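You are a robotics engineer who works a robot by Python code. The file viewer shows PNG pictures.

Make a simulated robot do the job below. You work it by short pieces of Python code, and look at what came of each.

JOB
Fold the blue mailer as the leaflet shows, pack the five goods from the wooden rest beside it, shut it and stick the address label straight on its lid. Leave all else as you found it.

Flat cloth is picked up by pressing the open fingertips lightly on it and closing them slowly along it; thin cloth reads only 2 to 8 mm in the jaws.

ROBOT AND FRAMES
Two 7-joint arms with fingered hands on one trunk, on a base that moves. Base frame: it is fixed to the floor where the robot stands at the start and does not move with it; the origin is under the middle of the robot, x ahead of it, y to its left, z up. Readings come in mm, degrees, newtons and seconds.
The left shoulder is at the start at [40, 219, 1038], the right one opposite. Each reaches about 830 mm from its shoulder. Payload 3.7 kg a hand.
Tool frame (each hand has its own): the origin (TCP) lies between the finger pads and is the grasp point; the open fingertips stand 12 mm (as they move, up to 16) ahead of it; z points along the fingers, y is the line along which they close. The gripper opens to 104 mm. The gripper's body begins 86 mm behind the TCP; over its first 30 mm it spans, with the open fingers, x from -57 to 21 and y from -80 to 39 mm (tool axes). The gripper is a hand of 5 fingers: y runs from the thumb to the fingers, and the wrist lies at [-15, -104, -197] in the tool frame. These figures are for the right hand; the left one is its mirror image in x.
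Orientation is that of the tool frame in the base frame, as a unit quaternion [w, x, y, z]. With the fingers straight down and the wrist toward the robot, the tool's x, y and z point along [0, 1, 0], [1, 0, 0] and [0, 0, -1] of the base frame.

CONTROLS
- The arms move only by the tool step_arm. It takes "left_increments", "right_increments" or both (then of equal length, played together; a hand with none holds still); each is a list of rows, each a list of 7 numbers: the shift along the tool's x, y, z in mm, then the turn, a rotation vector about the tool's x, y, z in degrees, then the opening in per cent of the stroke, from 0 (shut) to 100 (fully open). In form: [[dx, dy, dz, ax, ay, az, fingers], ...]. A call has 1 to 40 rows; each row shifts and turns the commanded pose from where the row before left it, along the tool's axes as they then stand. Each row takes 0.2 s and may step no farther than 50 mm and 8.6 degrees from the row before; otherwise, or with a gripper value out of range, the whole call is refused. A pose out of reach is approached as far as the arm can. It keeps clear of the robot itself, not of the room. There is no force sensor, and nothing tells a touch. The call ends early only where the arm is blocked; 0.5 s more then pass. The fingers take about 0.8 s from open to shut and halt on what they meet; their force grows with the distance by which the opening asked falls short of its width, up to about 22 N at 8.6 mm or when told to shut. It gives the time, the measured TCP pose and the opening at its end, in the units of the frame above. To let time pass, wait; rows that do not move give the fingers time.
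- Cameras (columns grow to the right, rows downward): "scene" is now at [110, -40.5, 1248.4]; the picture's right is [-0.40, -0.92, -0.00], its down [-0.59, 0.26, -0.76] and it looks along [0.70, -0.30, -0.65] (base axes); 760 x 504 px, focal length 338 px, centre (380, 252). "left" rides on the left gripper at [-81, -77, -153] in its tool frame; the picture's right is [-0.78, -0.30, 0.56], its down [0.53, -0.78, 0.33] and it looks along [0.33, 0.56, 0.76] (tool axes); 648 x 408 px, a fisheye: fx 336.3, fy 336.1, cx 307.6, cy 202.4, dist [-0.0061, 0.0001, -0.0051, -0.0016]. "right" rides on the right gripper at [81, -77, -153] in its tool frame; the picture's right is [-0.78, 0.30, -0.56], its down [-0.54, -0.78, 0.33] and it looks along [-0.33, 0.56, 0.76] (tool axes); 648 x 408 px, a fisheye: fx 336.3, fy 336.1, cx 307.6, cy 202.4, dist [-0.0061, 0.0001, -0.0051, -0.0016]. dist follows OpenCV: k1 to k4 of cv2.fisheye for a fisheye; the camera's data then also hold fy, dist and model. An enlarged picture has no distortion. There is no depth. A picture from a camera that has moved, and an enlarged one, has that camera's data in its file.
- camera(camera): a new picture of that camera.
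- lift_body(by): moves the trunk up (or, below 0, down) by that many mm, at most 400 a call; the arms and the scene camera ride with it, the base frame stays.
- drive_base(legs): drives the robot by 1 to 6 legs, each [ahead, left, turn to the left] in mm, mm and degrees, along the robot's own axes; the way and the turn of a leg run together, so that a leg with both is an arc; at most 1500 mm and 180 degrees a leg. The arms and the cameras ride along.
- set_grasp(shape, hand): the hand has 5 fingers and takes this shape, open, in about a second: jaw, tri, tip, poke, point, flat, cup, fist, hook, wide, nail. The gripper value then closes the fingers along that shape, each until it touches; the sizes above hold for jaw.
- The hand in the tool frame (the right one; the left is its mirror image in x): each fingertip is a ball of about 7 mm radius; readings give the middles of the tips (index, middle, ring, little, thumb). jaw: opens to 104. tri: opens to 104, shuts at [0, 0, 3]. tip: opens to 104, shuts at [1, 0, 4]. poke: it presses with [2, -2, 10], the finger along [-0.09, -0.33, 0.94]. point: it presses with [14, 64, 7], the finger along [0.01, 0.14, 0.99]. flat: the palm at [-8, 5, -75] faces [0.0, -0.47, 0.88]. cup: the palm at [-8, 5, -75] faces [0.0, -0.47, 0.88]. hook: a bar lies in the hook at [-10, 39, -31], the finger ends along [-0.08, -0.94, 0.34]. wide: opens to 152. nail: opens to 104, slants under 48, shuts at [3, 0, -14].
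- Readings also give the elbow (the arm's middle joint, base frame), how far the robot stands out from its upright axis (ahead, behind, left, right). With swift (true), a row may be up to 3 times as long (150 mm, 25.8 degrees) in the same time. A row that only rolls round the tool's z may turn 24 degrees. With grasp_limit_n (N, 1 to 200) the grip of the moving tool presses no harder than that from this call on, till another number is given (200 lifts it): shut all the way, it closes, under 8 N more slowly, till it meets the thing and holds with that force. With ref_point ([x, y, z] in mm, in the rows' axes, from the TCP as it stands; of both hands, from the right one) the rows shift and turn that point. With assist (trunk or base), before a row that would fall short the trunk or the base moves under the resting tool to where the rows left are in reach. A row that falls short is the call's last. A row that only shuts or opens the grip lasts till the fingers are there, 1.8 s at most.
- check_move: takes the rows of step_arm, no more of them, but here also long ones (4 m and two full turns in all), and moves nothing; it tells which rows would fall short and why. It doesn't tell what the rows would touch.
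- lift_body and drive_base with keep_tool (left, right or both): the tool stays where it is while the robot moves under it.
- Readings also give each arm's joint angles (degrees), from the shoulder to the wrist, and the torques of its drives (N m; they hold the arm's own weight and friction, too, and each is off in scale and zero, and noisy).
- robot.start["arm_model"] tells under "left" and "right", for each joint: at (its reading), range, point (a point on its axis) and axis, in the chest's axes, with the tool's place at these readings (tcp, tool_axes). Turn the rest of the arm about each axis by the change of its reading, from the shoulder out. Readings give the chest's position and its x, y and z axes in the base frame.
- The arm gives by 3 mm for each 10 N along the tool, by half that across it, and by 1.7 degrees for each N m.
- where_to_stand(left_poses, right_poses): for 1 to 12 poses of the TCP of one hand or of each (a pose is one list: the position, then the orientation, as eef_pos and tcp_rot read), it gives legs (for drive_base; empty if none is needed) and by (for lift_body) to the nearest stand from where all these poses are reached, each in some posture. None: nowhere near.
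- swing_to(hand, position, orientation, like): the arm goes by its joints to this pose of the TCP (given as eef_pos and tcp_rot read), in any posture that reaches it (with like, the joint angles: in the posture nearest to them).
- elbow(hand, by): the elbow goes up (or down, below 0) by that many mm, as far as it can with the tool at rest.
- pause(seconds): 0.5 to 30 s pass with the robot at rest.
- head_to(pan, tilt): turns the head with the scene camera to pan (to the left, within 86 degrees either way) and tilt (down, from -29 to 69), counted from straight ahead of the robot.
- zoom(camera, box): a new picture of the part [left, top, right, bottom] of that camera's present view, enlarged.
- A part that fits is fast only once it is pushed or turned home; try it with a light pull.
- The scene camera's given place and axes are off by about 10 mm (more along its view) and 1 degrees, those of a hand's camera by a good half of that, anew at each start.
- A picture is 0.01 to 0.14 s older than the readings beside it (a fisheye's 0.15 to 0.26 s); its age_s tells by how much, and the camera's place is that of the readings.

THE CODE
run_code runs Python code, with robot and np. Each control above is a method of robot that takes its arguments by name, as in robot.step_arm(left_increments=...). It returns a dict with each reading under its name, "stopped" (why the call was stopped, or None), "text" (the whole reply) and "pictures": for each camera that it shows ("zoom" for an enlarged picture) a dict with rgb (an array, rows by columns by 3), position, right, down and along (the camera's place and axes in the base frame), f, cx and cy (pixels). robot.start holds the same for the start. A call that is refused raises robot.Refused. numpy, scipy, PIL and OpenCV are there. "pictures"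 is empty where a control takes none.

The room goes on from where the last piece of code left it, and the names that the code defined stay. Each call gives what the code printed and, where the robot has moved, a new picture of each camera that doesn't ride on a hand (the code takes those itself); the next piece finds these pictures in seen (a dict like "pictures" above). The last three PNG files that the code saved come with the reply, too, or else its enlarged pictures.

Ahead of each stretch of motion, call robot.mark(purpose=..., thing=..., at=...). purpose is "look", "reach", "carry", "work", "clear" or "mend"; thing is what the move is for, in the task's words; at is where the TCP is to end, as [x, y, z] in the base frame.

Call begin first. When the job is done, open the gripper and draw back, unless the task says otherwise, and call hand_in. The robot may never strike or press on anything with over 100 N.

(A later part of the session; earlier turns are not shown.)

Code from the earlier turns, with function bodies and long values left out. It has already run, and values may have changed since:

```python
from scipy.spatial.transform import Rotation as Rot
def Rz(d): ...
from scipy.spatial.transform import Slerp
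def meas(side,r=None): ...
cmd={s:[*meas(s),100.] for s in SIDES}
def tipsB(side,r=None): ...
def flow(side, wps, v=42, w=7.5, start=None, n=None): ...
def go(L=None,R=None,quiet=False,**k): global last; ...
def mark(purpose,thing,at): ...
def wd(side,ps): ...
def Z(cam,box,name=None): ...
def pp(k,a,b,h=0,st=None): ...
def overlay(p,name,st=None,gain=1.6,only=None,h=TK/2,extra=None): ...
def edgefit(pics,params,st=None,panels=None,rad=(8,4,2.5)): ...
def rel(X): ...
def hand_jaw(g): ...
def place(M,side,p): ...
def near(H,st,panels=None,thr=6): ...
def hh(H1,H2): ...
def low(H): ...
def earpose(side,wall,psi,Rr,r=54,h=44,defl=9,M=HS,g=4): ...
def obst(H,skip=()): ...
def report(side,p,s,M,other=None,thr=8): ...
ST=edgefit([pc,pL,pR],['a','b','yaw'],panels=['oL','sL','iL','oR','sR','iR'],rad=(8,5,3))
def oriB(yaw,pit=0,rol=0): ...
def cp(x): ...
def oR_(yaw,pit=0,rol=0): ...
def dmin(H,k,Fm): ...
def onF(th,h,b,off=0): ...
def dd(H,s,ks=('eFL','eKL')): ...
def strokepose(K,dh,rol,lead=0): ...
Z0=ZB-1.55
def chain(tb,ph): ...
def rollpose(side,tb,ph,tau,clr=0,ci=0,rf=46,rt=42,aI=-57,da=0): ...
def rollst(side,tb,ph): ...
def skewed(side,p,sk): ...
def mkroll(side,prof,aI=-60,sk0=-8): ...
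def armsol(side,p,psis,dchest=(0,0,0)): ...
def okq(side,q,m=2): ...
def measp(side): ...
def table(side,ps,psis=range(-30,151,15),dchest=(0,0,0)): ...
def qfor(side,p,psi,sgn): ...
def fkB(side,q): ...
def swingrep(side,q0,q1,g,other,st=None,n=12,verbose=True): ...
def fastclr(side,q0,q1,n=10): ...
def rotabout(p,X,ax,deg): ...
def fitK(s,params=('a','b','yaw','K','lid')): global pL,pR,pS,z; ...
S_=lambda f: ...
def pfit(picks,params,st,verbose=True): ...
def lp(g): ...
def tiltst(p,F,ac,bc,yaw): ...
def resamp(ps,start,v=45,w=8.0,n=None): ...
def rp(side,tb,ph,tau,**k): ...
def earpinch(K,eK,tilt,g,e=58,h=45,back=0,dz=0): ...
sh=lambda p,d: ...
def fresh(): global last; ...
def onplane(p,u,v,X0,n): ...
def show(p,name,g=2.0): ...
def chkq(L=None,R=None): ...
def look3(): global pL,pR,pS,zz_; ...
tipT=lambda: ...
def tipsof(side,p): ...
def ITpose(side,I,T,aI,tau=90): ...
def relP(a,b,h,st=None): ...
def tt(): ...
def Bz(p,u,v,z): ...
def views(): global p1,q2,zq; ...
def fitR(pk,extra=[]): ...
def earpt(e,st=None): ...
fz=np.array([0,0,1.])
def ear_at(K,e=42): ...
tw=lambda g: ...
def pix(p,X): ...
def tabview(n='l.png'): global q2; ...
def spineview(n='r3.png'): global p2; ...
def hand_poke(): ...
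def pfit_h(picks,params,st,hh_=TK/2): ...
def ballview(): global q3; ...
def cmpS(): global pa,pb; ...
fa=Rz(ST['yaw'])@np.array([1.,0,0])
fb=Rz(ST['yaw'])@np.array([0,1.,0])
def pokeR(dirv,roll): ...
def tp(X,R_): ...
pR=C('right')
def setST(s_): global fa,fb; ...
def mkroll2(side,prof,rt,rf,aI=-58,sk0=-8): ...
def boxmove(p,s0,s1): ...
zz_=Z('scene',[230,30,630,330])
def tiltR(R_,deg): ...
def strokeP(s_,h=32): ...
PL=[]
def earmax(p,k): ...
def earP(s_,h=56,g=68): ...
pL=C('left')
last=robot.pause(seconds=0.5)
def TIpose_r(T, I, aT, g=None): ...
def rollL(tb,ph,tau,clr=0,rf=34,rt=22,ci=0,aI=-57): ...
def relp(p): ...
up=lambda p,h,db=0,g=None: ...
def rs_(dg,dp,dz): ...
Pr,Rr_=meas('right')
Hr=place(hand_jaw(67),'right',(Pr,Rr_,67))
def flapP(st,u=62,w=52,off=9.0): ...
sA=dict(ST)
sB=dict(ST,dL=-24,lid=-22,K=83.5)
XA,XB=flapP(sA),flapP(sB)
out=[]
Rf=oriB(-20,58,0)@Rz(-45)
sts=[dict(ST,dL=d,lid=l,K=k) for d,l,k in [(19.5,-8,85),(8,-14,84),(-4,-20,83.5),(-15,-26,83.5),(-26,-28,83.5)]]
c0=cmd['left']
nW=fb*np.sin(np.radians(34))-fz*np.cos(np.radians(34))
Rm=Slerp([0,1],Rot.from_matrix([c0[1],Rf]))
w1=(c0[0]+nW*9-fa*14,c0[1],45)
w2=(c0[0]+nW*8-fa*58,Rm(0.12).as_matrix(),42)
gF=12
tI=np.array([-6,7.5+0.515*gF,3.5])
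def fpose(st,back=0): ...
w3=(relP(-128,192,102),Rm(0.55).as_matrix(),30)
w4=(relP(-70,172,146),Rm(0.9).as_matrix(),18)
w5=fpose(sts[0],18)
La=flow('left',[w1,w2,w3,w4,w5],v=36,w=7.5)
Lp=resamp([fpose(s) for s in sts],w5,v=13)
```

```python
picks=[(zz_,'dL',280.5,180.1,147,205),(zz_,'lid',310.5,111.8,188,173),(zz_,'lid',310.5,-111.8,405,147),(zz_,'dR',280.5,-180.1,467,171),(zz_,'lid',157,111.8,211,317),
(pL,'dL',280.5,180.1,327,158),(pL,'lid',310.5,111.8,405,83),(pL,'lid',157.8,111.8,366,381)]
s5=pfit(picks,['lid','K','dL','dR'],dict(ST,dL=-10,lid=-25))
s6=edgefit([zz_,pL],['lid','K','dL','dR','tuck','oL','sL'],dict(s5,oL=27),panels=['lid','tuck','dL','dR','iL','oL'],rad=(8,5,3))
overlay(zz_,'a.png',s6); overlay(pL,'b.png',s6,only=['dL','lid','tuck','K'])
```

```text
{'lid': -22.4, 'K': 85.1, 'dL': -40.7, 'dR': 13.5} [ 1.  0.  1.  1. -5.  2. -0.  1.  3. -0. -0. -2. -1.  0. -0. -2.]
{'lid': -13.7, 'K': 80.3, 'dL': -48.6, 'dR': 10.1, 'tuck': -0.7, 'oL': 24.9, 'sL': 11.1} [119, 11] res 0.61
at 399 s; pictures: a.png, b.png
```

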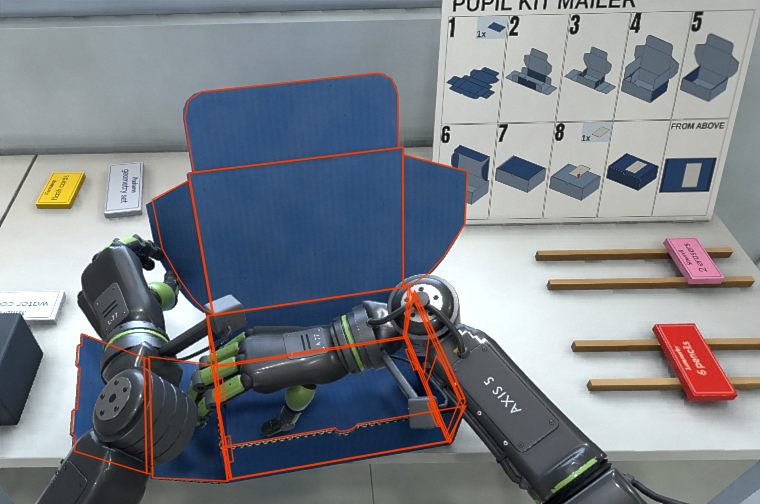

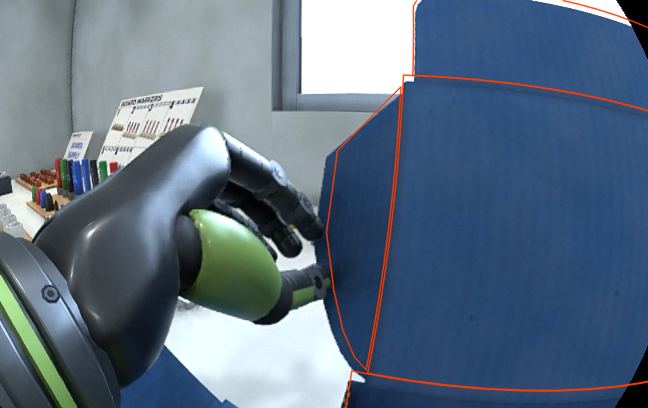

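```python
setST(dict(oL=25,sL=9,iL=9,dL=-10,lid=-10))
Pr,Rr_=meas('right'); Hr=place(hand_jaw(67),'right',(Pr,Rr_,67))
sF=dict(ST,oL=0); Sroll=rollL(22,16,22,clr=5,ci=5,rt=18,rf=36)
out=[]
for yw in (-40,-20,0,20):
  for pit in (15,25,35,45):
    for spin in (-90,-75,-60,-45,-30,-15,0):
        R_=oriB(yw,pit,0)@Rz(spin); g=12
        H=place(hand_jaw(g),'left',(np.zeros(3),R_,g))
        low=min((S[:,2]-S[:,3]).min() for S in H.values())
        nm=min(H,key=lambda k:(H[k][:,2]-H[k][:,3]).min()); i=(H[nm][:,2]-H[nm][:,3]).argmin()
        X=relP(30,190,1.55); P=X-np.array([H[nm][i,0],H[nm][i,1],low]); p=(P,R_,g)
        H=place(hand_jaw(g),'left',p)
        n_=[x for x in near(H,sF,panels=['oL','iL','sL','eFL','eKL','F','K','lid','dL'],thr=12) if x[2] not in('index','middle','ring','thumb')]
        a1=np.degrees(Rot.from_matrix(Rf.T@R_).magnitude()); a2=np.degrees(Rot.from_matrix(Sroll[1].T@R_).magnitude())
        if i==0 and not [x for x in n_ if x[0]<6] and hh(H,Hr)[0]>12: out.append((round(a1+a2),round(a1),yw,pit,spin,nm,hh(H,Hr),n_[:2],wd('left',[p]).tolist()))
for o in sorted(out)[:12]: print(o)
for db in (-26,-30,-34):
    H=place(hand_jaw(67),'right',(Pr+fb*db+fa*8,Rr_,67))
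    print(db,near(H,dict(ST,oL=88,sL=10,iL=10,eFL=122,eKL=122),panels=['oL','sL','iL','oR','iR','eFL','eKL','K','lid','F'],thr=12))
```

```text
(102, 27, 0, 45, -15, 'thumb', (20, 'thumb', 'index'), [(7.6, 'F', 'cam', [-157, 86], 'out'), (11.7, 'iL', 'little', [31, 247], 'in')], [369.0])
(110, 33, -20, 45, -15, 'thumb', (43, 'thumb', 'index'), [], [353.0])
(114, 31, 0, 35, -15, 'thumb', (22, 'thumb', 'index'), [(11.1, 'iL', 'little', [35, 247], 'in')], [356.0])
(122, 38, 0, 45, 0, 'thumb', (26, 'thumb', 'index'), [], [360.0])
(123, 38, -20, 35, -15, 'thumb', (40, 'thumb', 'middle'), [], [341.0])
(128, 38, 0, 25, -15, 'thumb', (14, 'cam', 'palm'), [(9.9, 'iL', 'little', [39, 246], 'in')], [353.0])
(130, 41, 0, 35, 0, 'thumb', (27, 'thumb', 'index'), [], [347.0])
(130, 47, -40, 45, -15, 'thumb', (46, 'index', 'ring'), [], [368.0])
(133, 47, -20, 45, 0, 'thumb', (38, 'index', 'ring'), [], [354.0])
(138, 44, -20, 25, -15, 'thumb', (38, 'thumb', 'middle'), [(11.8, 'iL', 'little', [55, 241], 'in')], [339.0])
(140, 46, -40, 25, -30, 'thumb', (45, 'thumb', 'ring'), [(6.9, 'iL', 'little', [61, 238], 'in')], [343.0])
(142, 46, 0, 25, 0, 'thumb', (29, 'thumb', 'middle'), [], [344.0])
-26 [(0.5, 'oL', 'index', [-25, 171], 'in'), (0.6, 'oL', 'middle', [-8, 171], 'in'), (2.2, 'oL', 'ring', [9, 174], 'in'), (6.5, 'eKL', 'little', [146, 182], 'out'), (6.6, 'iR', 'wrist', [-8, -208], 'out'), (7.5, 'oR', 'wrist', [-8, -202], 'in'), (7.9, 'eFL', 'index', [-148, 178], 'out'), (9.0, 'sL', 'index', [-26, 202], 'in'), (9.0, 'sL', 'ring', [8, 202], 'in'), (9.8, 'sL', 'middle', [-8, 202], 'in'), (11.3, 'iL', 'ring', [8, 208], 'in'), (11.7, 'iL', 'index', [-26, 208], 'in')]
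-30 [(3.3, 'eKL', 'little', [145, 184], 'out'), (4.5, 'oL', 'index', [-25, 171], 'in'), (4.6, 'oL', 'middle', [-8, 170], 'in'), (5.5, 'eFL', 'index', [-147, 180], 'out'), (6.1, 'iR', 'wrist', [-8, -208], 'out'), (6.2, 'oL', 'ring', [9, 174], 'in'), (7.2, 'oR', 'wrist', [-8, -202], 'in')]
-34 [(0.4, 'eKL', 'little', [144, 185], 'out'), (3.3, 'eFL', 'index', [-146, 182], 'out'), (5.2, 'iR', 'wrist', [-8, -208], 'out'), (7.1, 'oR', 'wrist', [-8, -202], 'out'), (8.5, 'oL', 'index', [-25, 170], 'in'), (8.6, 'oL', 'middle', [-8, 170], 'in'), (10.2, 'oL', 'ring', [9, 174], 'in')]
at 399 s; pictures: none, as the robot has not moved
```

```python
Rp=oriB(-20,35,0)@Rz(-15); g=12; tT=np.array([0,-8-0.52*g,2.5])
pin=lambda h,s=186,a=30: (relP(a,s,h)-Rp@tT,Rp,g)
c0=cmd['left']
wA=fpose(sts[2]); wB=sh(fpose(sts[1]),-fa*22+fb*6); wB=(wB[0],Slerp([0,1],Rot.from_matrix([Rf,Rp]))(0.25).as_matrix(),g)
Lq1=flow('left',[wA,wB,pin(62,190,34),pin(30,188,31),pin(8)],v=26,w=7)+[pin(1.0)]
for p in Lq1:
    H=place(hand_jaw(p[2]),'left',p); print(relp(p),near(H,dict(ST),panels=['oL','iL','sL','eFL','eKL','F','K','lid'],thr=6)[:3],hh(H,Hr))
c1=cmd['right']; Xt=Pr+Rr_@np.array([0,-41,3.3])
r0=(c1[0],c1[1],66); r1=(c1[0]+fz*12.5,c1[1],66)
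r2=rotabout(sh(r1,fb*-15+fa*4),Xt+fb*-15,fa,-0.8); r3=rotabout(sh(r1,fb*-31+fa*8),Xt+fb*-31,fa,-1.5); r4=sh(r3,-fz*5); r5=sh(r3,-fz*11.5)
Rq1=[tuple(c1)]*(len(Lq1))+[r1,r2,r3,r4,r5]
print(chkq(Lq1,Rq1))
```

```text
([106.0, 159.0, 133.0], 12) [] (45, 'thumb', 'little')
([79.0, 161.0, 138.0], 12) [] (45, 'thumb', 'little')
([61.0, 163.0, 139.0], 12) [] (45, 'thumb', 'little')
([54.0, 170.0, 130.0], 12) [] (45, 'thumb', 'ring')
([49.0, 179.0, 112.0], 12) [] (44, 'thumb', 'little')
([47.0, 187.0, 91.0], 12) [] (43, 'thumb', 'ring')
([44.0, 190.0, 69.0], 12) [(0.4, 'iL', 'little', [55, 264], 'in'), (5.9, 'iL', 'ring', [60, 245], 'in')] (42, 'thumb', 'ring')
([42.0, 188.0, 43.0], 12) [(-7.4, 'iL', 'ring', [58, 232], 'in'), (-7.2, 'iL', 'little', [53, 252], 'out'), (-6.9, 'oL', 'thumb', [31, 196], 'in')] (37, 'thumb', 'ring')
([41.0, 186.0, 18.0], 12) [(-11.2, 'iL', 'wrist', [-74, 272], 'in'), (-10.7, 'iL', 'little', [40, 261], 'out'), (-10.6, 'oL', 'thumb', [-4, 200], 'out')] (36, 'thumb', 'middle')
([41.0, 186.0, 11.0], 12) [(-15.7, 'iL', 'wrist', [-74, 267], 'in'), (-14.4, 'iL', 'palm', [-55, 273], 'in'), (-12.2, 'sL', 'thumb', [-15, 203], 'out')] (37, 'thumb', 'index')
check 15 : every row is in reach
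at 399 s; pictures: scene
```

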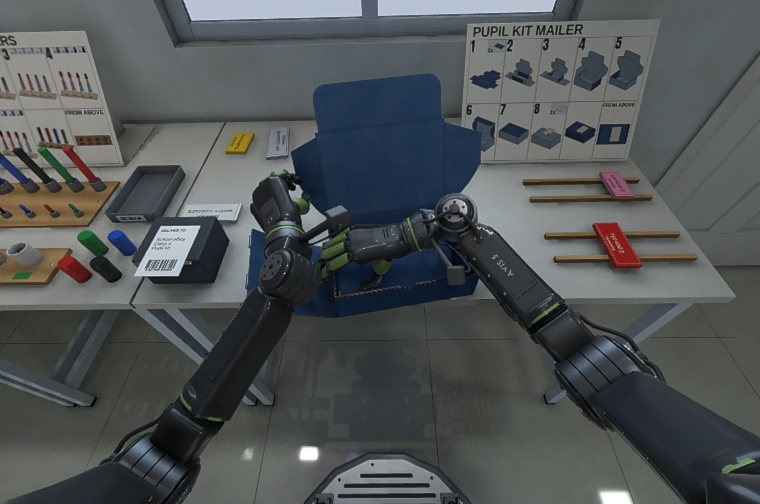

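```python
mark('mend','blue mailer: pin the left wall and draw the left ears further in',r5[0])
go(Lq1,Rq1); tt()
look3(); show(zz_,'a.png',1.6); show(pL,'b.png',1.6); show(pR,'c.png',1.6)
```

```text
t 402.4 | ["left joints allow a turn about the tool's z of: [310.0, -80.0]", "right joints allow a turn about the tool's z of: [60.0, -360.0]"]
left P [-124.6  144.2  819.5] err [1.7 0.3 6.3] rot [-0.4 -0.2 -0. ] gap 12.7 q [   6.   34.  -37.  119.  154.   54. -110.]
right P [-165.1   21.8  833.5] err [-0.9  1.6 15.8] rot [-0.1 -0.3  0.2] gap 70.7 q [ 38.  15. -37.  76. -84.  74. 108.]
left [[54.3, 179.7, 22.8], [56.6, 195.5, 19.3], [57.0, 212.6, 21.8], [54.5, 230.2, 29.4], [33.9, 186.3, 9.4]]
right [[-25.4, 111.1, 49.6], [-8.3, 110.9, 49.3], [7.5, 107.9, 52.9], [23.5, 103.7, 65.7], [-24.5, 38.6, 10.2]]
at 402 s; pictures: scene, a.png, b.png, c.png
```

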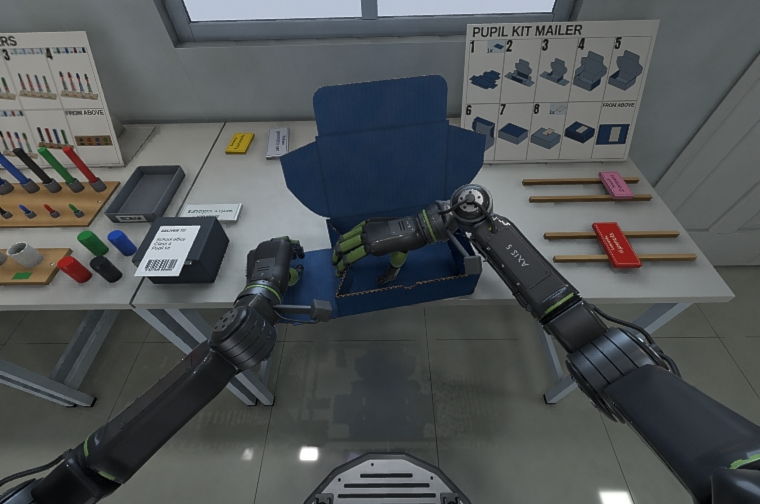

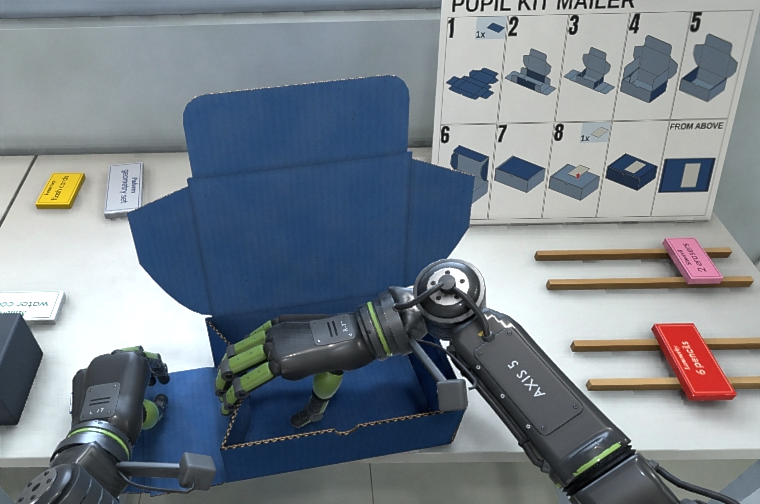

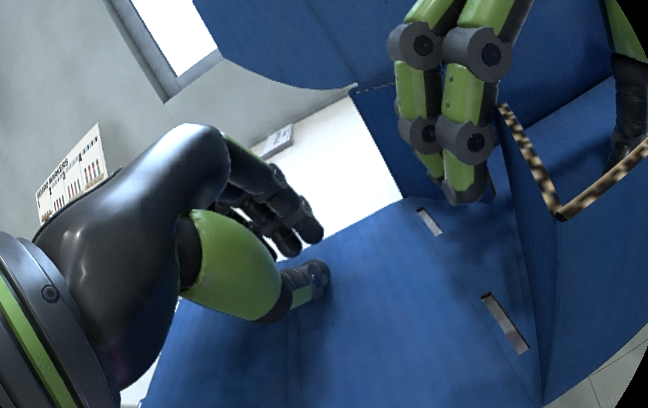

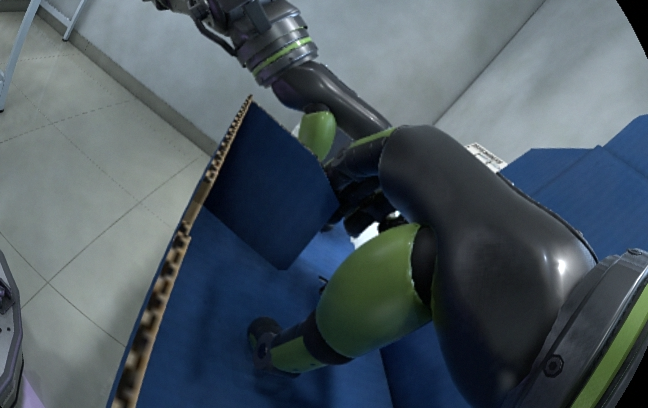

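```python
print(last['right_joint torques'])
zs=Z('scene',[270,180,500,330]); zr=Z('right',[200,260,380,400]); show(zs,'a.png',1.9); show(zr,'b.png',3.0)
s6=edgefit([zz_,pL],['lid','K','dL','dR','tuck'],dict(ST,oL=0,dL=-12,lid=-14),panels=['lid','tuck','dL','dR'],rad=(10,5,3))
overlay(pL,'c.png',dict(s6,eFL=122,eKL=122))
```

```text
[5.49, 3.1, -2.6, -0.77, -2.93, -0.17, -0.66]
{'lid': -6.7, 'K': 82.0, 'dL': -11.3, 'dR': 6.3, 'tuck': -4.0} [110, 24] res 0.47
at 402 s; pictures: a.png, b.png, c.png
```

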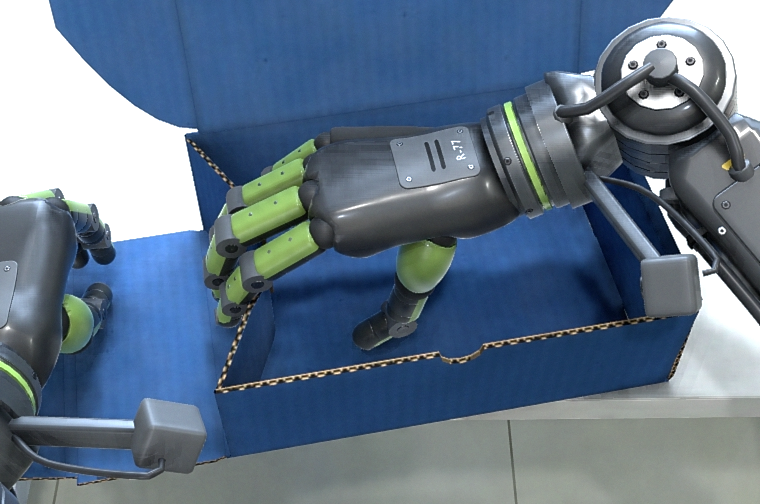

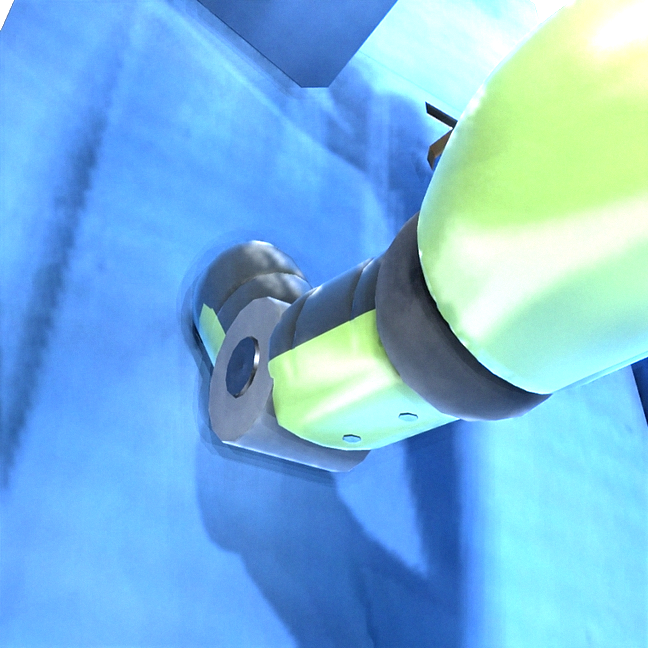

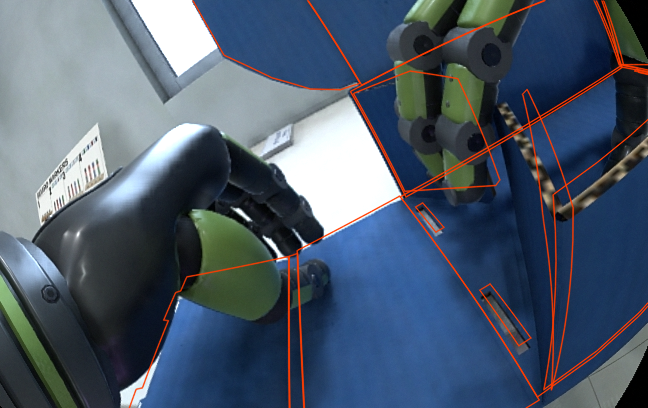

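```python
picks=[(zs,'oL',-80.5,123.2,229,457),(zs,'F',-157.3,120.4,218,391),(zs,'F',-157.3,10.6,440,356),(zs,'F',-157.3,-10.6,484,348),(zs,'oR',-80.5,-123.2,670,379),(zs,'K',157.3,120,187,137),(zs,'base',79.2,123.2,205,230),(pL,'base',79.2,123.2,404,198),(pL,'oL',-80.5,123.2,541,405)]
s3=pfit(picks,['a','b','yaw','F','K','dz'],dict(ST,oL=0))
setST(dict(a=s3['a'],b=s3['b'],yaw=s3['yaw'],oL=24,sL=9,iL=9,dL=-11,lid=-8,K=83.5,eFL=120,eKL=120))
Pr,Rr_=meas('right'); Hr=place(hand_jaw(67),'right',(Pr,Rr_,67))
Sroll=sh(rollL(21,15,22,clr=5,ci=6,rt=20,rf=36),-fz*2.5)
c0=cmd['left']; Rm=Slerp([0,1],Rot.from_matrix([c0[1],Sroll[1]]))
print(np.degrees(Rot.from_matrix(c0[1].T@Sroll[1]).magnitude()),relp(Sroll))
wps=[(relP(38,184,50),Rm(0.04).as_matrix(),14),(relP(5,182,92),Rm(0.16).as_matrix(),20),(relP(-70,192,98),Rm(0.42).as_matrix(),30),(relP(-122,204,66),Rm(0.72).as_matrix(),40),sh(Sroll,-fa*56),Sroll]
Lb=flow('left',wps,v=40,w=7.8)
for p in Lb:
    H=place(hand_jaw(p[2]),'left',p); print(relp(p),near(H,ST,thr=7)[:2],hh(H,Hr),obst(H),wd('left',[p]))
prof=[(28,15,24,2),(38,16,28,1.5),(48,17,32,1),(58,18,36,0.5),(68,18,40,0),(76,19,43,0),(83,20,46,0),(89,20,48,0)]
Lr=resamp([sh(rollL(tb,ph,tau,clr=c,rf=36,rt=20,ci=2),-fz*2.5-fb*1.5) for tb,ph,tau,c in prof],Sroll,v=15,w=7.5)
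p=Lr[-1];H=place(hand_jaw(p[2]),'left',p); s=dict(ST,oL=89,sL=10,iL=10); print(near(H,s,thr=7),near(Hr,s,panels=['oL','sL','iL'],thr=12),hh(H,Hr))
print(len(Lr),chkq(Lb+Lr))
```

```text
{'a': -133.8, 'b': -47.8, 'yaw': 10.1, 'F': 83.6, 'K': 86.5, 'dz': -0.5} [-0. -0. -0.  0.  1. -1.  0. -0. -1.  1.  1. -0. -2.  0. -1.  0.  0. -1.]
87.2745101815042 ([-59.0, 214.0, 18.0], 48)
([38.0, 184.0, 48.0], 14) [(-8.4, 'iL', 'little', [49, 246], 'out'), (-3.7, 'iL', 'ring', [54, 228], 'in')] (60, 'thumb', 'middle') (31, 'table', 'thumb') [325.]
([18.0, 182.0, 84.0], 18) [] (56, 'thumb', 'ring') (64, 'table', 'thumb') [295.]
([-8.0, 183.0, 94.0], 22) [] (56, 'thumb', 'index') (73, 'table', 'thumb') [281.]
([-34.0, 186.0, 97.0], 25) [] (60, 'thumb', 'index') (74, 'table', 'thumb') [277.]
([-58.0, 190.0, 98.0], 28) [] (70, 'thumb', 'index') (80, 'table', 'thumb') [281.]
([-78.0, 193.0, 97.0], 31) [(5.9, 'iL', 'little', [-72, 280], 'in')] (82, 'thumb', 'index') (87, 'table', 'thumb') [293.]
([-98.0, 197.0, 91.0], 34) [] (95, 'thumb', 'index') (93, 'table', 'thumb') [313.]
([-114.0, 201.0, 80.0], 37) [] (106, 'thumb', 'index') (97, 'table', 'thumb') [340.]
([-122.0, 204.0, 68.0], 40) [] (111, 'thumb', 'index') (96, 'table', 'thumb') [370.]
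([-121.0, 206.0, 53.0], 42) [] (109, 'thumb', 'index') (87, 'table', 'ring') [403.]
([-120.0, 208.0, 34.0], 45) [] (110, 'thumb', 'index') (78, 'table', 'ring') [440.]
([-117.0, 212.0, 20.0], 47) [] (110, 'thumb', 'index') (72, 'table', 'ring') [470.]
([-105.0, 215.0, 18.0], 48) [] (103, 'thumb', 'index') (61, 'table', 'thumb') [482.]
([-59.0, 214.0, 18.0], 48) [] (76, 'thumb', 'index') (16, 'table', 'thumb') [494.]
[(-1.4, 'oL', 'thumb', [-48, 180], 'out'), (-0.2, 'iL', 'index', [-52, 243], 'out')] [(3.2, 'oL', 'index', [-24, 173], 'in'), (3.2, 'oL', 'middle', [-7, 173], 'in'), (4.6, 'oL', 'ring', [9, 177], 'in'), (9.3, 'sL', 'index', [-25, 202], 'in'), (9.7, 'sL', 'ring', [9, 202], 'in'), (10.0, 'sL', 'middle', [-8, 202], 'in'), (11.1, 'iL', 'ring', [9, 208], 'in'), (11.9, 'iL', 'index', [-25, 208], 'in')] (17, 'thumb', 'index')
11 check 25 : every row is in reach
at 402 s; pictures: scene
```

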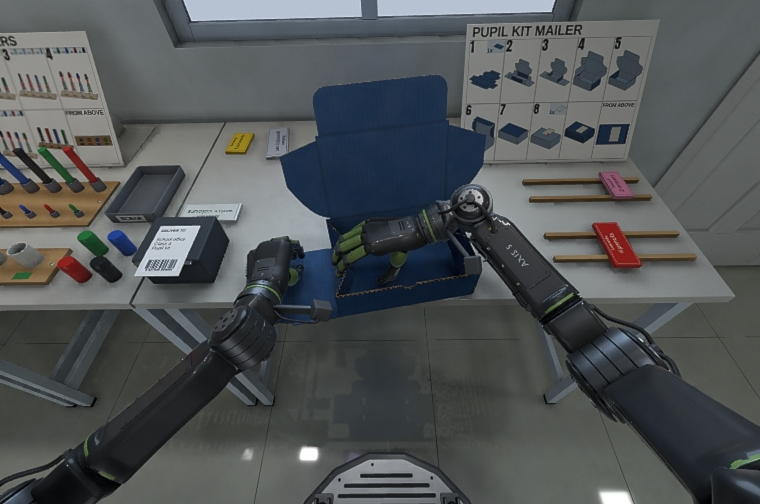

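```python
mark('reach','blue mailer: left side wall',Sroll[0])
go(Lb[:-1],None,quiet=True); tt()
look3(); s=edgefit([zz_,pL,pR],['oL','sL'],dict(ST,oL=22),panels=['iL','oL'],rad=(10,5,3))
overlay(pL,'a.png',s,only=['oL','iL','F'],extra=tipsB('left')); overlay(zz_,'b.png',s)
```

```text
left [[-99.5, 241.7, 40.7], [-91.7, 247.1, 26.3], [-89.7, 254.6, 10.8], [-94.9, 264.1, -5.1], [-103.7, 186.4, 7.8]]
right [[-24.3, 113.2, 47.2], [-7.4, 113.0, 48.0], [8.5, 110.0, 51.5], [23.2, 105.7, 64.1], [-17.6, 39.9, 10.5]]
{'oL': 11.7, 'sL': 1.8} [65, 1, 6] res 0.47
at 406 s; pictures: scene, a.png, b.png
```

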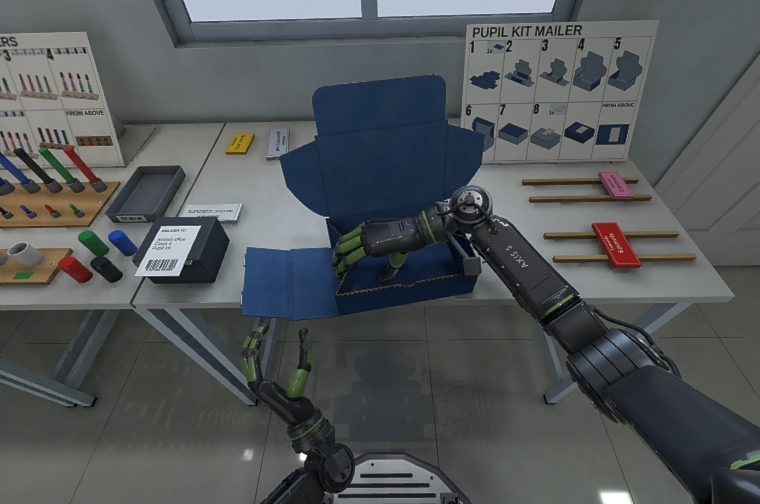

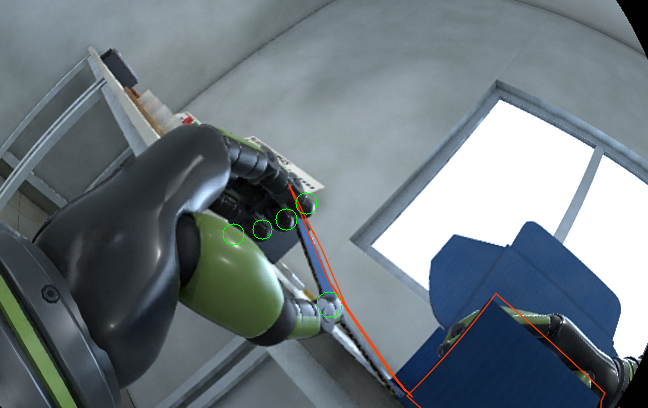

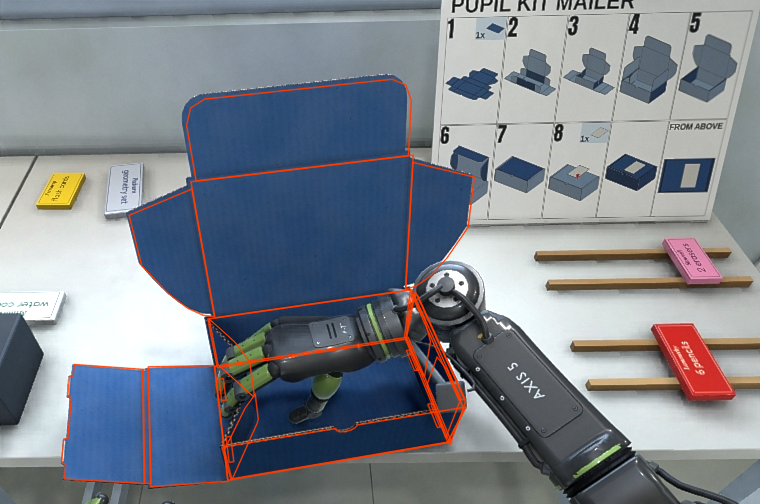

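```python
setST(dict(oL=10.5,sL=3,iL=8))
Sroll=sh(rollL(9.5,10,17,clr=4,ci=5,rt=20,rf=36,aI=-58),-fz*2.5)
Le=resamp([sh(Sroll,-fa*40),Sroll],cmd['left'],v=42,w=8)
prof=[(16,12,19,2),(26,14,23,2),(38,16,28,1.5),(48,17,32,1),(58,18,36,0.5),(68,18,40,0),(76,19,43,0),(83,20,46,0),(89,20,48,0)]
Lr=resamp([sh(rollL(tb,ph,tau,clr=c,rf=36,rt=20,ci=2),-fz*2.5-fb*1.5) for tb,ph,tau,c in prof],Sroll,v=15,w=7.5)
for p in Le+Lr[:3]:
    H=place(hand_jaw(p[2]),'left',p); print(relp(p),near(H,ST,thr=5)[:2],obst(H))
ck=chkq(Le+Lr); print(ck)
if 'every row' in ck and min(obst(place(hand_jaw(p[2]),'left',p))[0] for p in Le+Lr)>6:
    go(Le,None,quiet=True)
    mark('work','blue mailer: left side wall',Lr[-1][0])
    go(Lr,None); tt()
    look3(); zl=Z('left',[270,130,510,408]); zs=Z('scene',[270,180,500,330]); show(zl,'a.png',1.7); show(zs,'b.png',1.8); show(zz_,'c.png',1.6)
```

```text
([-104.0, 215.0, 8.0], 48) [] (59, 'table', 'ring')
([-102.0, 216.0, -1.0], 47) [] (58, 'table', 'thumb')
([-62.0, 216.0, -1.0], 47) [] (18, 'table', 'thumb')
([-61.0, 213.0, 10.0], 47) [(-5.1, 'iL', 'index', [-56, 244], 'out'), (0.2, 'oL', 'thumb', [-61, 181], 'out')] (17, 'table', 'thumb')
([-60.0, 211.0, 19.0], 47) [(-6.2, 'oL', 'thumb', [-60, 181], 'out'), (-5.8, 'iL', 'index', [-73, 256], 'in')] (16, 'table', 'thumb')
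([-59.0, 208.0, 29.0], 47) [(-10.2, 'iL', 'middle', [-73, 260], 'out'), (-9.4, 'oL', 'thumb', [-67, 181], 'out')] (18, 'table', 'thumb')
check 16 : every row is in reach
t 410.8 | ["left joints allow a turn about the tool's z of: [120.0, -140.0]"]
left P [-203.8   74.5  894.2] err [2.3 2.5 2.9] rot [0.1 0.  0.2] gap 50.0 q [  0.  41. -44. 104.  33.  48.  -8.]
right P [-163.4   23.4  831.1] err [ 0.8  3.3 13.4] rot [-0.2 -0.7  0.2] gap 70.4 q [ 38.  15. -37.  76. -84.  74. 108.]
left [[-49.0, 122.6, 123.4], [-35.3, 133.0, 124.0], [-26.0, 147.6, 126.1], [-22.9, 166.2, 129.7], [-44.8, 133.9, 57.3]]
right [[-21.8, 113.5, 47.1], [-5.5, 113.4, 46.8], [10.4, 110.5, 50.5], [26.6, 104.7, 62.7], [-18.3, 40.4, 8.7]]
at 411 s; pictures: scene, a.png, b.png, c.png
```

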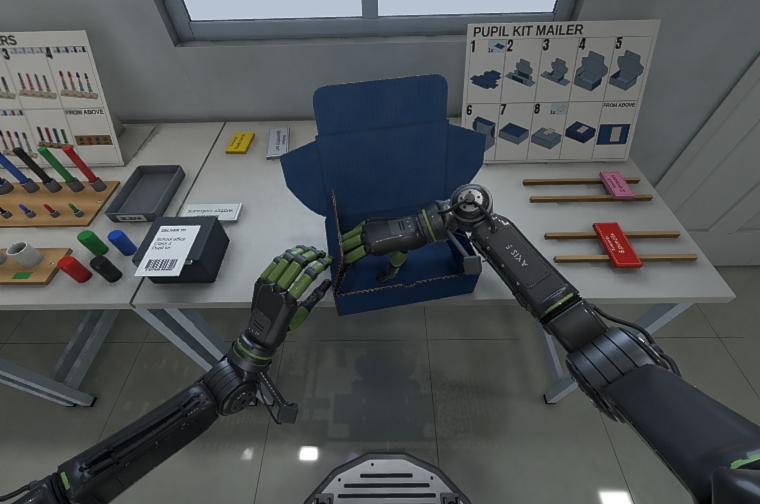

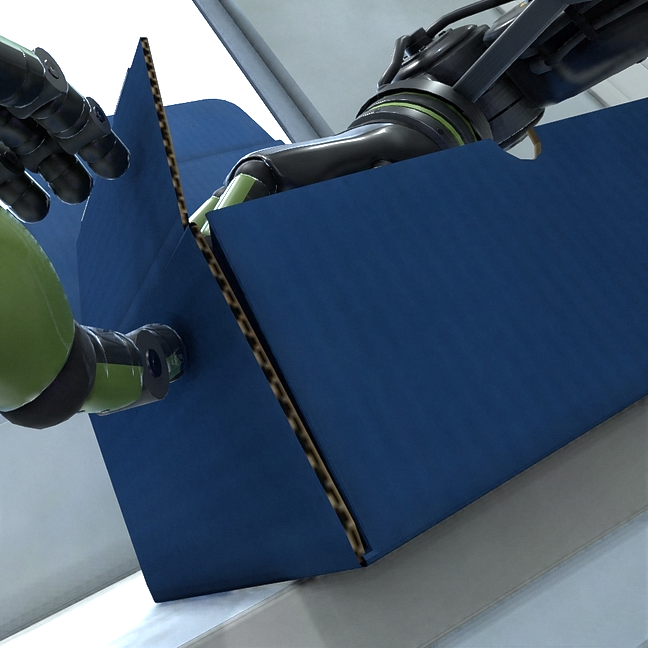

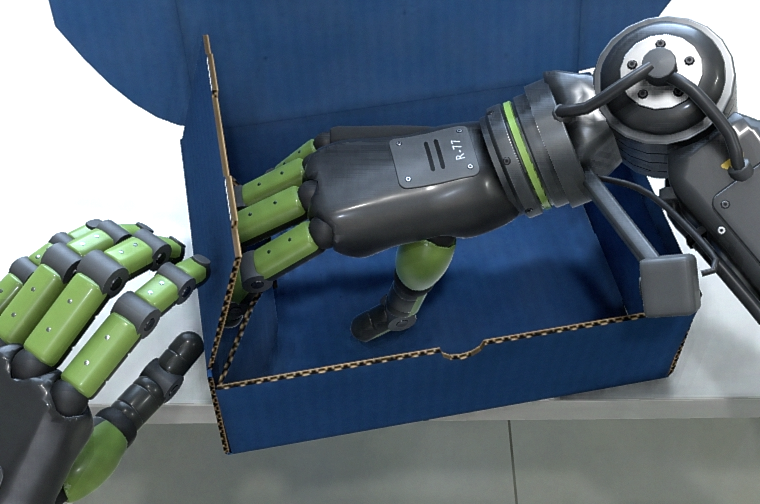

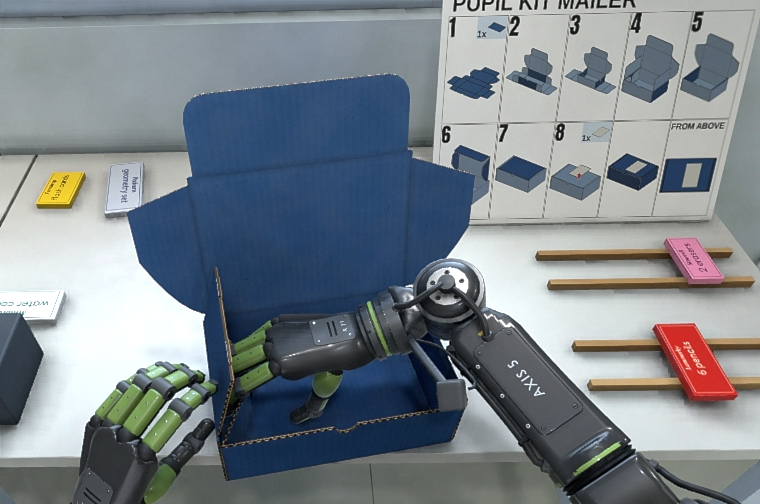

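```python
picks=[(zs,'oL',-80.5,123.2,227,452),(zs,'F',-157.3,120.4,219,386),(zs,'F',-157.3,10.6,441,352),(zs,'F',-157.3,-10.6,485,345),(zs,'oR',-80.5,-123.2,668,377),(zs,'oL',-80.5,202,209,376),(zs,'iL',-73.6,284.7,240,257),(zs,'iL',73.6,284.7,205,35),
(zl,'oL',-80.5,123.2,363,565),(zl,'oL',-80.5,202,193,227),(zl,'iL',-73.6,284.7,143,39),(zl,'F',-157.3,120.4,208,212),(zl,'oL',80.5,123.2,156,601)]
s3=pfit(picks,['a','b','yaw','F','oL','sL','dz'],dict(ST,oL=88,sL=8))
setST(dict(a=s3['a'],b=s3['b'],yaw=s3['yaw'],oL=s3['oL'],sL=9,iL=9))
for yw,pit,b_ in [(82,4,-14),(82,10,-8),(82,10,-14),(70,10,-8),(60,10,-4),(82,16,0)]:
    R_=oriB(yw,pit,0); p=(relP(0,b_,12),R_,0); H=place(hand_jaw(0),'right',p)
    m=min([near(H,rollst('left',90,ph),panels=['iL'],thr=99)[0] for ph in range(40,170,8)])
    print(yw,pit,b_,m,near(H,ST,panels=['oR','iR','sR','F','K'],thr=25)[:2],wd('right',[p]))
```

```text
{'a': -129.8, 'b': -45.2, 'yaw': 10.5, 'F': 83.4, 'oL': 90.3, 'sL': 9.1, 'dz': -2.8} [ 0.  1. -1.  2. -1. -0. -2. -0. -2. -0.  0. -0. -0. -0.  1.  0.  2. -3. -0.  0. -0.  1.  1.  0.  1. -0.]
82 4 -14 (20.5, 'iL', 'ring', [31, 288], 'out') [] [495.]
82 10 -8 (18.1, 'iL', 'ring', [30, 288], 'in') [] [498.]
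82 10 -14 (23.9, 'iL', 'ring', [30, 288], 'in') [] [498.]
70 10 -8 (18.6, 'iL', 'index', [0, 285], 'out') [] [470.]
60 10 -4 (15.0, 'iL', 'index', [4, 285], 'out') [] [448.]
82 16 0 (14.2, 'iL', 'ring', [30, 288], 'in') [(17.1, 'iR', 'wrist', [1, -208], 'out'), (17.1, 'sR', 'wrist', [1, -208], 'out')] [501.]
at 411 s; pictures: none, as the robot has not moved
```

```python
prof=[(80,19,45,0),(70,18,41,0),(60,17,37,0),(51,16,34,0)]
Lb=resamp([sh(rollL(tb,ph,tau,clr=c,rf=36,rt=20,ci=2),-fz*2.5-fb*1.5) for tb,ph,tau,c in prof],cmd['left'],v=16,w=7.8)
c0=cmd['right']; yv=c0[1][:,1]
op=lambda dg,dz: (c0[0]+yv*0.52*dg+fz*dz,c0[1],c0[2]+dg)
Ra=[tuple(c0)]*(len(Lb)-2)+[op(0,3),op(11,4),op(22,4),op(33,4)]
Rh=oriB(82,8,0); Ph=relP(4,-12,9)
Rm=Slerp([0,1],Rot.from_matrix([c0[1],Rh])); e1=Ra[-1]
wps=[(e1[0]+fz*12+fb*9,e1[1],99),(e1[0]+fz*40+fb*12,e1[1],96),(relP(-14,72,84),Rm(0.2).as_matrix(),72),(relP(-2,14,62),Rm(0.75).as_matrix(),22),(relP(4,-12,28),Rh,0),(relP(4,-12,12),Rh,0)]
Rb=flow('right',wps,v=26,w=7,start=e1)+[(relP(4,-12,1),Rh,0)]
s=dict(ST,oL=51,sL=8,iL=8,eFL=84,eKL=84); Hl=place(hand_jaw(Lb[-1][2]),'left',Lb[-1])
for p in Ra[-4:]+Rb:
    H=place(hand_jaw(p[2]),'right',sh(p,fz*4)); print(relp(p),near(H,s,thr=6)[:3],hh(H,Hl))
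print(len(Lb),chkq(Lb,Ra+Rb))
```

```text
([-22.0, 71.0, 18.0], 66) [(-8.0, 'base', 'thumb', [-23, 36], 'out'), (4.2, 'iR', 'wrist', [-11, -208], 'out'), (4.2, 'sR', 'wrist', [-11, -208], 'out')] (49, 'index', 'thumb')
([-22.0, 75.0, 22.0], 77) [(-9.0, 'base', 'thumb', [-23, 36], 'out'), (-0.8, 'eFL', 'index', [-121, 176], 'in'), (1.2, 'eFL', 'middle', [-119, 193], 'in')] (41, 'index', 'thumb')
([-22.0, 80.0, 25.0], 88) [(-9.0, 'base', 'thumb', [-23, 36], 'out'), (-8.3, 'eFL', 'middle', [-125, 195], 'in'), (-7.8, 'eFL', 'index', [-127, 178], 'out')] (34, 'index', 'thumb')
([-22.0, 85.0, 28.0], 99) [(-9.1, 'base', 'thumb', [-23, 36], 'out'), (-7.1, 'eFL', 'index', [-148, 178], 'in'), (-6.4, 'eFL', 'middle', [-139, 195], 'out')] (30, 'index', 'thumb')
([-22.0, 96.0, 50.0], 98) [] (39, 'index', 'thumb')
([-21.0, 96.0, 72.0], 91) [] (47, 'index', 'index')
([-14.0, 72.0, 84.0], 72) [] (77, 'index', 'thumb')
([-9.0, 49.0, 80.0], 53) [] (93, 'index', 'thumb')
([-4.0, 26.0, 69.0], 33) [] (115, 'index', 'thumb')
([-0.0, 6.0, 56.0], 17) [] (132, 'index', 'thumb')
([4.0, -10.0, 36.0], 4) [] (147, 'index', 'thumb')
([4.0, -12.0, 12.0], 0) [(2.9, 'base', 'thumb', [3, -20], 'in'), (4.2, 'base', 'middle', [16, -6], 'in'), (4.5, 'base', 'index', [-1, -3], 'in')] (145, 'index', 'thumb')
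([4.0, -12.0, 1.0], 0) [(-8.1, 'base', 'thumb', [3, -20], 'in'), (-6.8, 'base', 'middle', [16, -6], 'in'), (-6.5, 'base', 'index', [-1, -3], 'in')] (144, 'index', 'thumb')
6 check 17 : every row is in reach
at 411 s; pictures: scene
```

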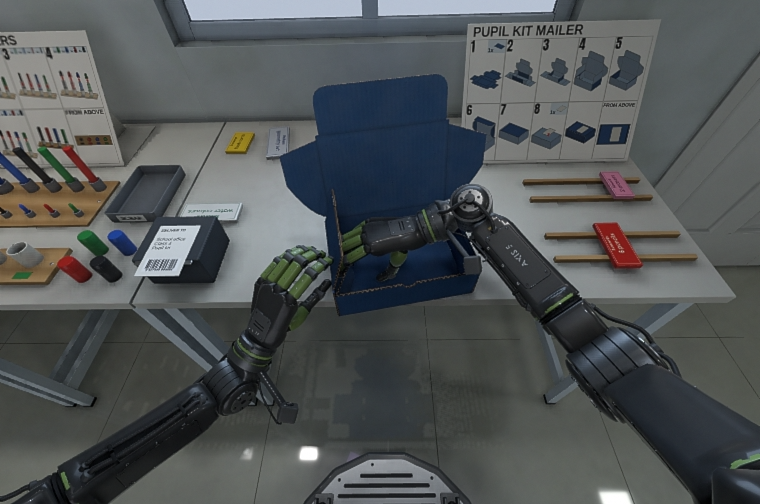

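```python
mark('reach','blue mailer: hold the base for rolling in the left panel',Rb[-1][0])
go(Lb,Ra+Rb); tt()
look3(); zl=Z('left',[270,130,510,408]); zs=Z('scene',[250,180,500,330]); show(zl,'a.png',1.7); show(zs,'b.png',1.8); show(pR,'c.png',1.6)
```

```text
t 414.7 | ["left joints allow a turn about the tool's z of: [360.0, -290.0]", "right joints allow a turn about the tool's z of: [60.0, -330.0]"]
left P [-218.4  126.9  867.2] err [-1.1 -0.9  1.9] rot [-0.2  0.1 -0.1] gap 49.1 q [ -4.  21. -42.  84.  44.  82.   4.]
right P [-125.   -56.9  817.7] err [-1.3 -0.7 14.4] rot [-0.5 -0.5 -0.2] gap 11.4 q [ 46.  22. -44.  79. -98.  77. 122.]
left [[-54.8, 198.4, 95.3], [-43.9, 208.9, 87.0], [-38.4, 222.5, 77.7], [-39.9, 239.0, 68.0], [-54.4, 164.9, 38.8]]
right [[-0.6, -0.1, 12.7], [14.4, -6.2, 13.4], [31.0, -6.9, 16.6], [46.1, -10.1, 29.2], [0.0, -30.4, 9.8]]
at 415 s; pictures: scene, a.png, b.png, c.png
```

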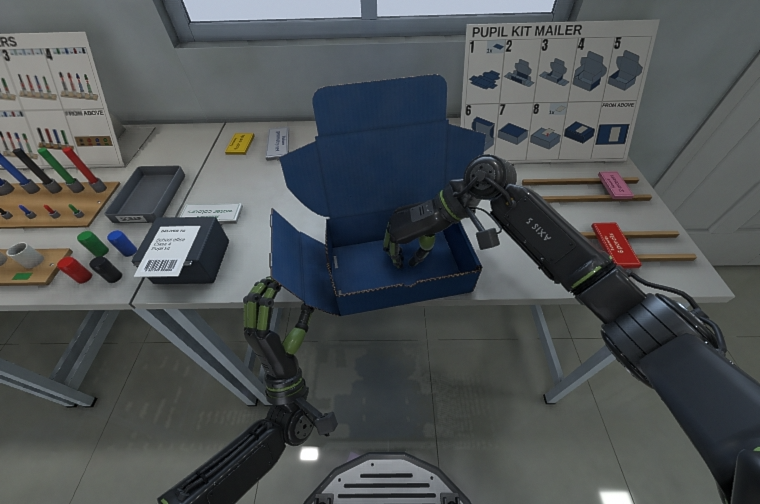

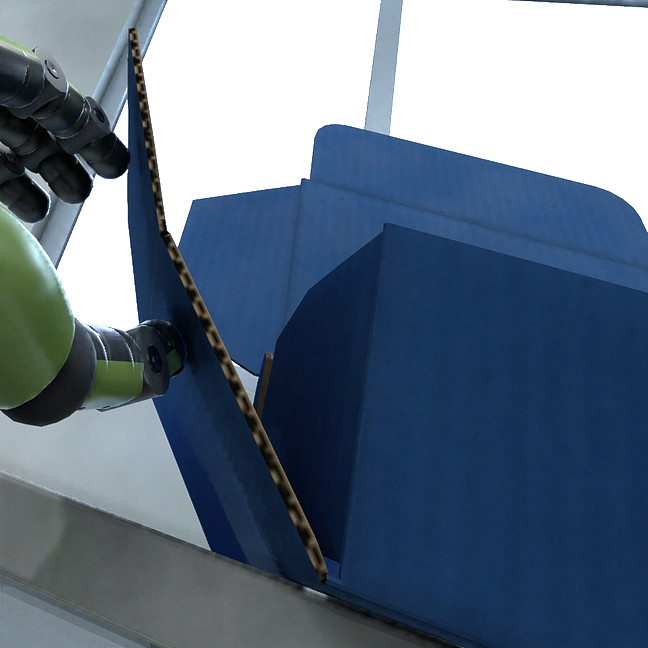

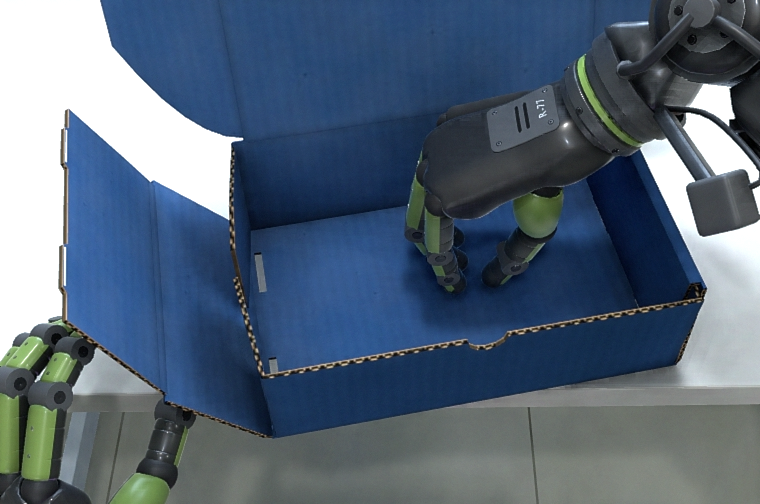

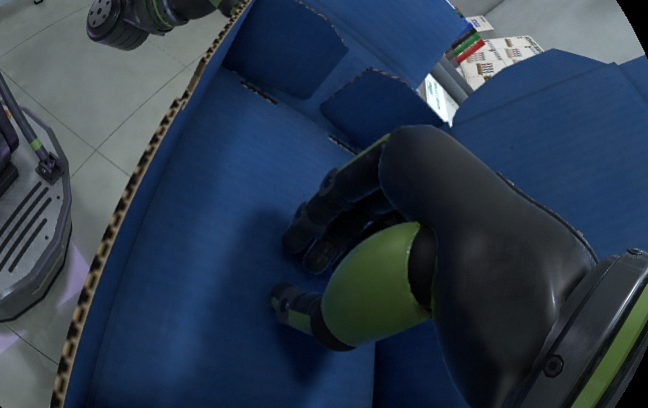

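```python
picks=[(zs,'oL',-80.5,123.2,272,435),(zs,'F',-157.3,120.4,262,375),(zs,'F',-157.3,10.6,467,343),(zs,'F',-157.3,-10.6,508,335),(zs,'oR',-80.5,-123.2,676,364),(zs,'oL',-80.5,202,167,401),(zs,'iL',-73.6,284.7,65,320),(zs,'iL',73.6,284.7,68,110),(zs,'oL',80.5,202,155,181),(zs,'K',157.3,120,233,142),
(zl,'oL',-80.5,123.2,323,579),(zl,'oL',-80.5,202,170,243),(zl,'iL',-73.6,284.7,132,29),(zl,'F',-157.3,120.4,386,224)]
s3=pfit(picks,['a','b','yaw','F','K','oL','sL','dz'],dict(ST,oL=48,sL=8))
s4=pfit(picks,['a','b','yaw','F','K','oL','sL'],dict(ST,oL=48,sL=8))
print(len(PL),[relp(p) for p in PL][-12:])
```

```text
{'a': -128.6, 'b': -48.2, 'yaw': 10.8, 'F': 83.7, 'K': 83.9, 'oL': 50.7, 'sL': 6.9, 'dz': -3.1} [ 1.  1.  1.  1.  1. -1. -1. -0. -1. -0.  1. -1.  1. -0.  0. -0. -0. -0.  1. -0. -0. -0. -2. -2. -1.  0. -1.  0.]
{'a': -130.0, 'b': -48.9, 'yaw': 10.6, 'F': 83.7, 'K': 85.5, 'oL': 49.7, 'sL': 8.4} [ 1.  1.  1.  1.  1. -1. -0. -1.  0.  0. -1. -1. -0. -1. -0. -2. -1. -1.  1. -0.  1. -5. -2. -5. -1. -2.  0. -3.]
27 [([-55.0, 159.0, 84.0], 43), ([-55.0, 149.0, 83.0], 42), ([-54.0, 142.0, 82.0], 40), ([-53.0, 136.0, 79.0], 38), ([-53.0, 134.0, 76.0], 36), ([-53.0, 133.0, 73.0], 34), ([-53.0, 132.0, 68.0], 32), ([-52.0, 132.0, 64.0], 29), ([-52.0, 134.0, 59.0], 25), ([-52.0, 136.0, 54.0], 20), ([-52.0, 138.0, 50.0], 15), ([-52.0, 142.0, 47.0], 9)]
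at 415 s; pictures: none, as the robot has not moved
```

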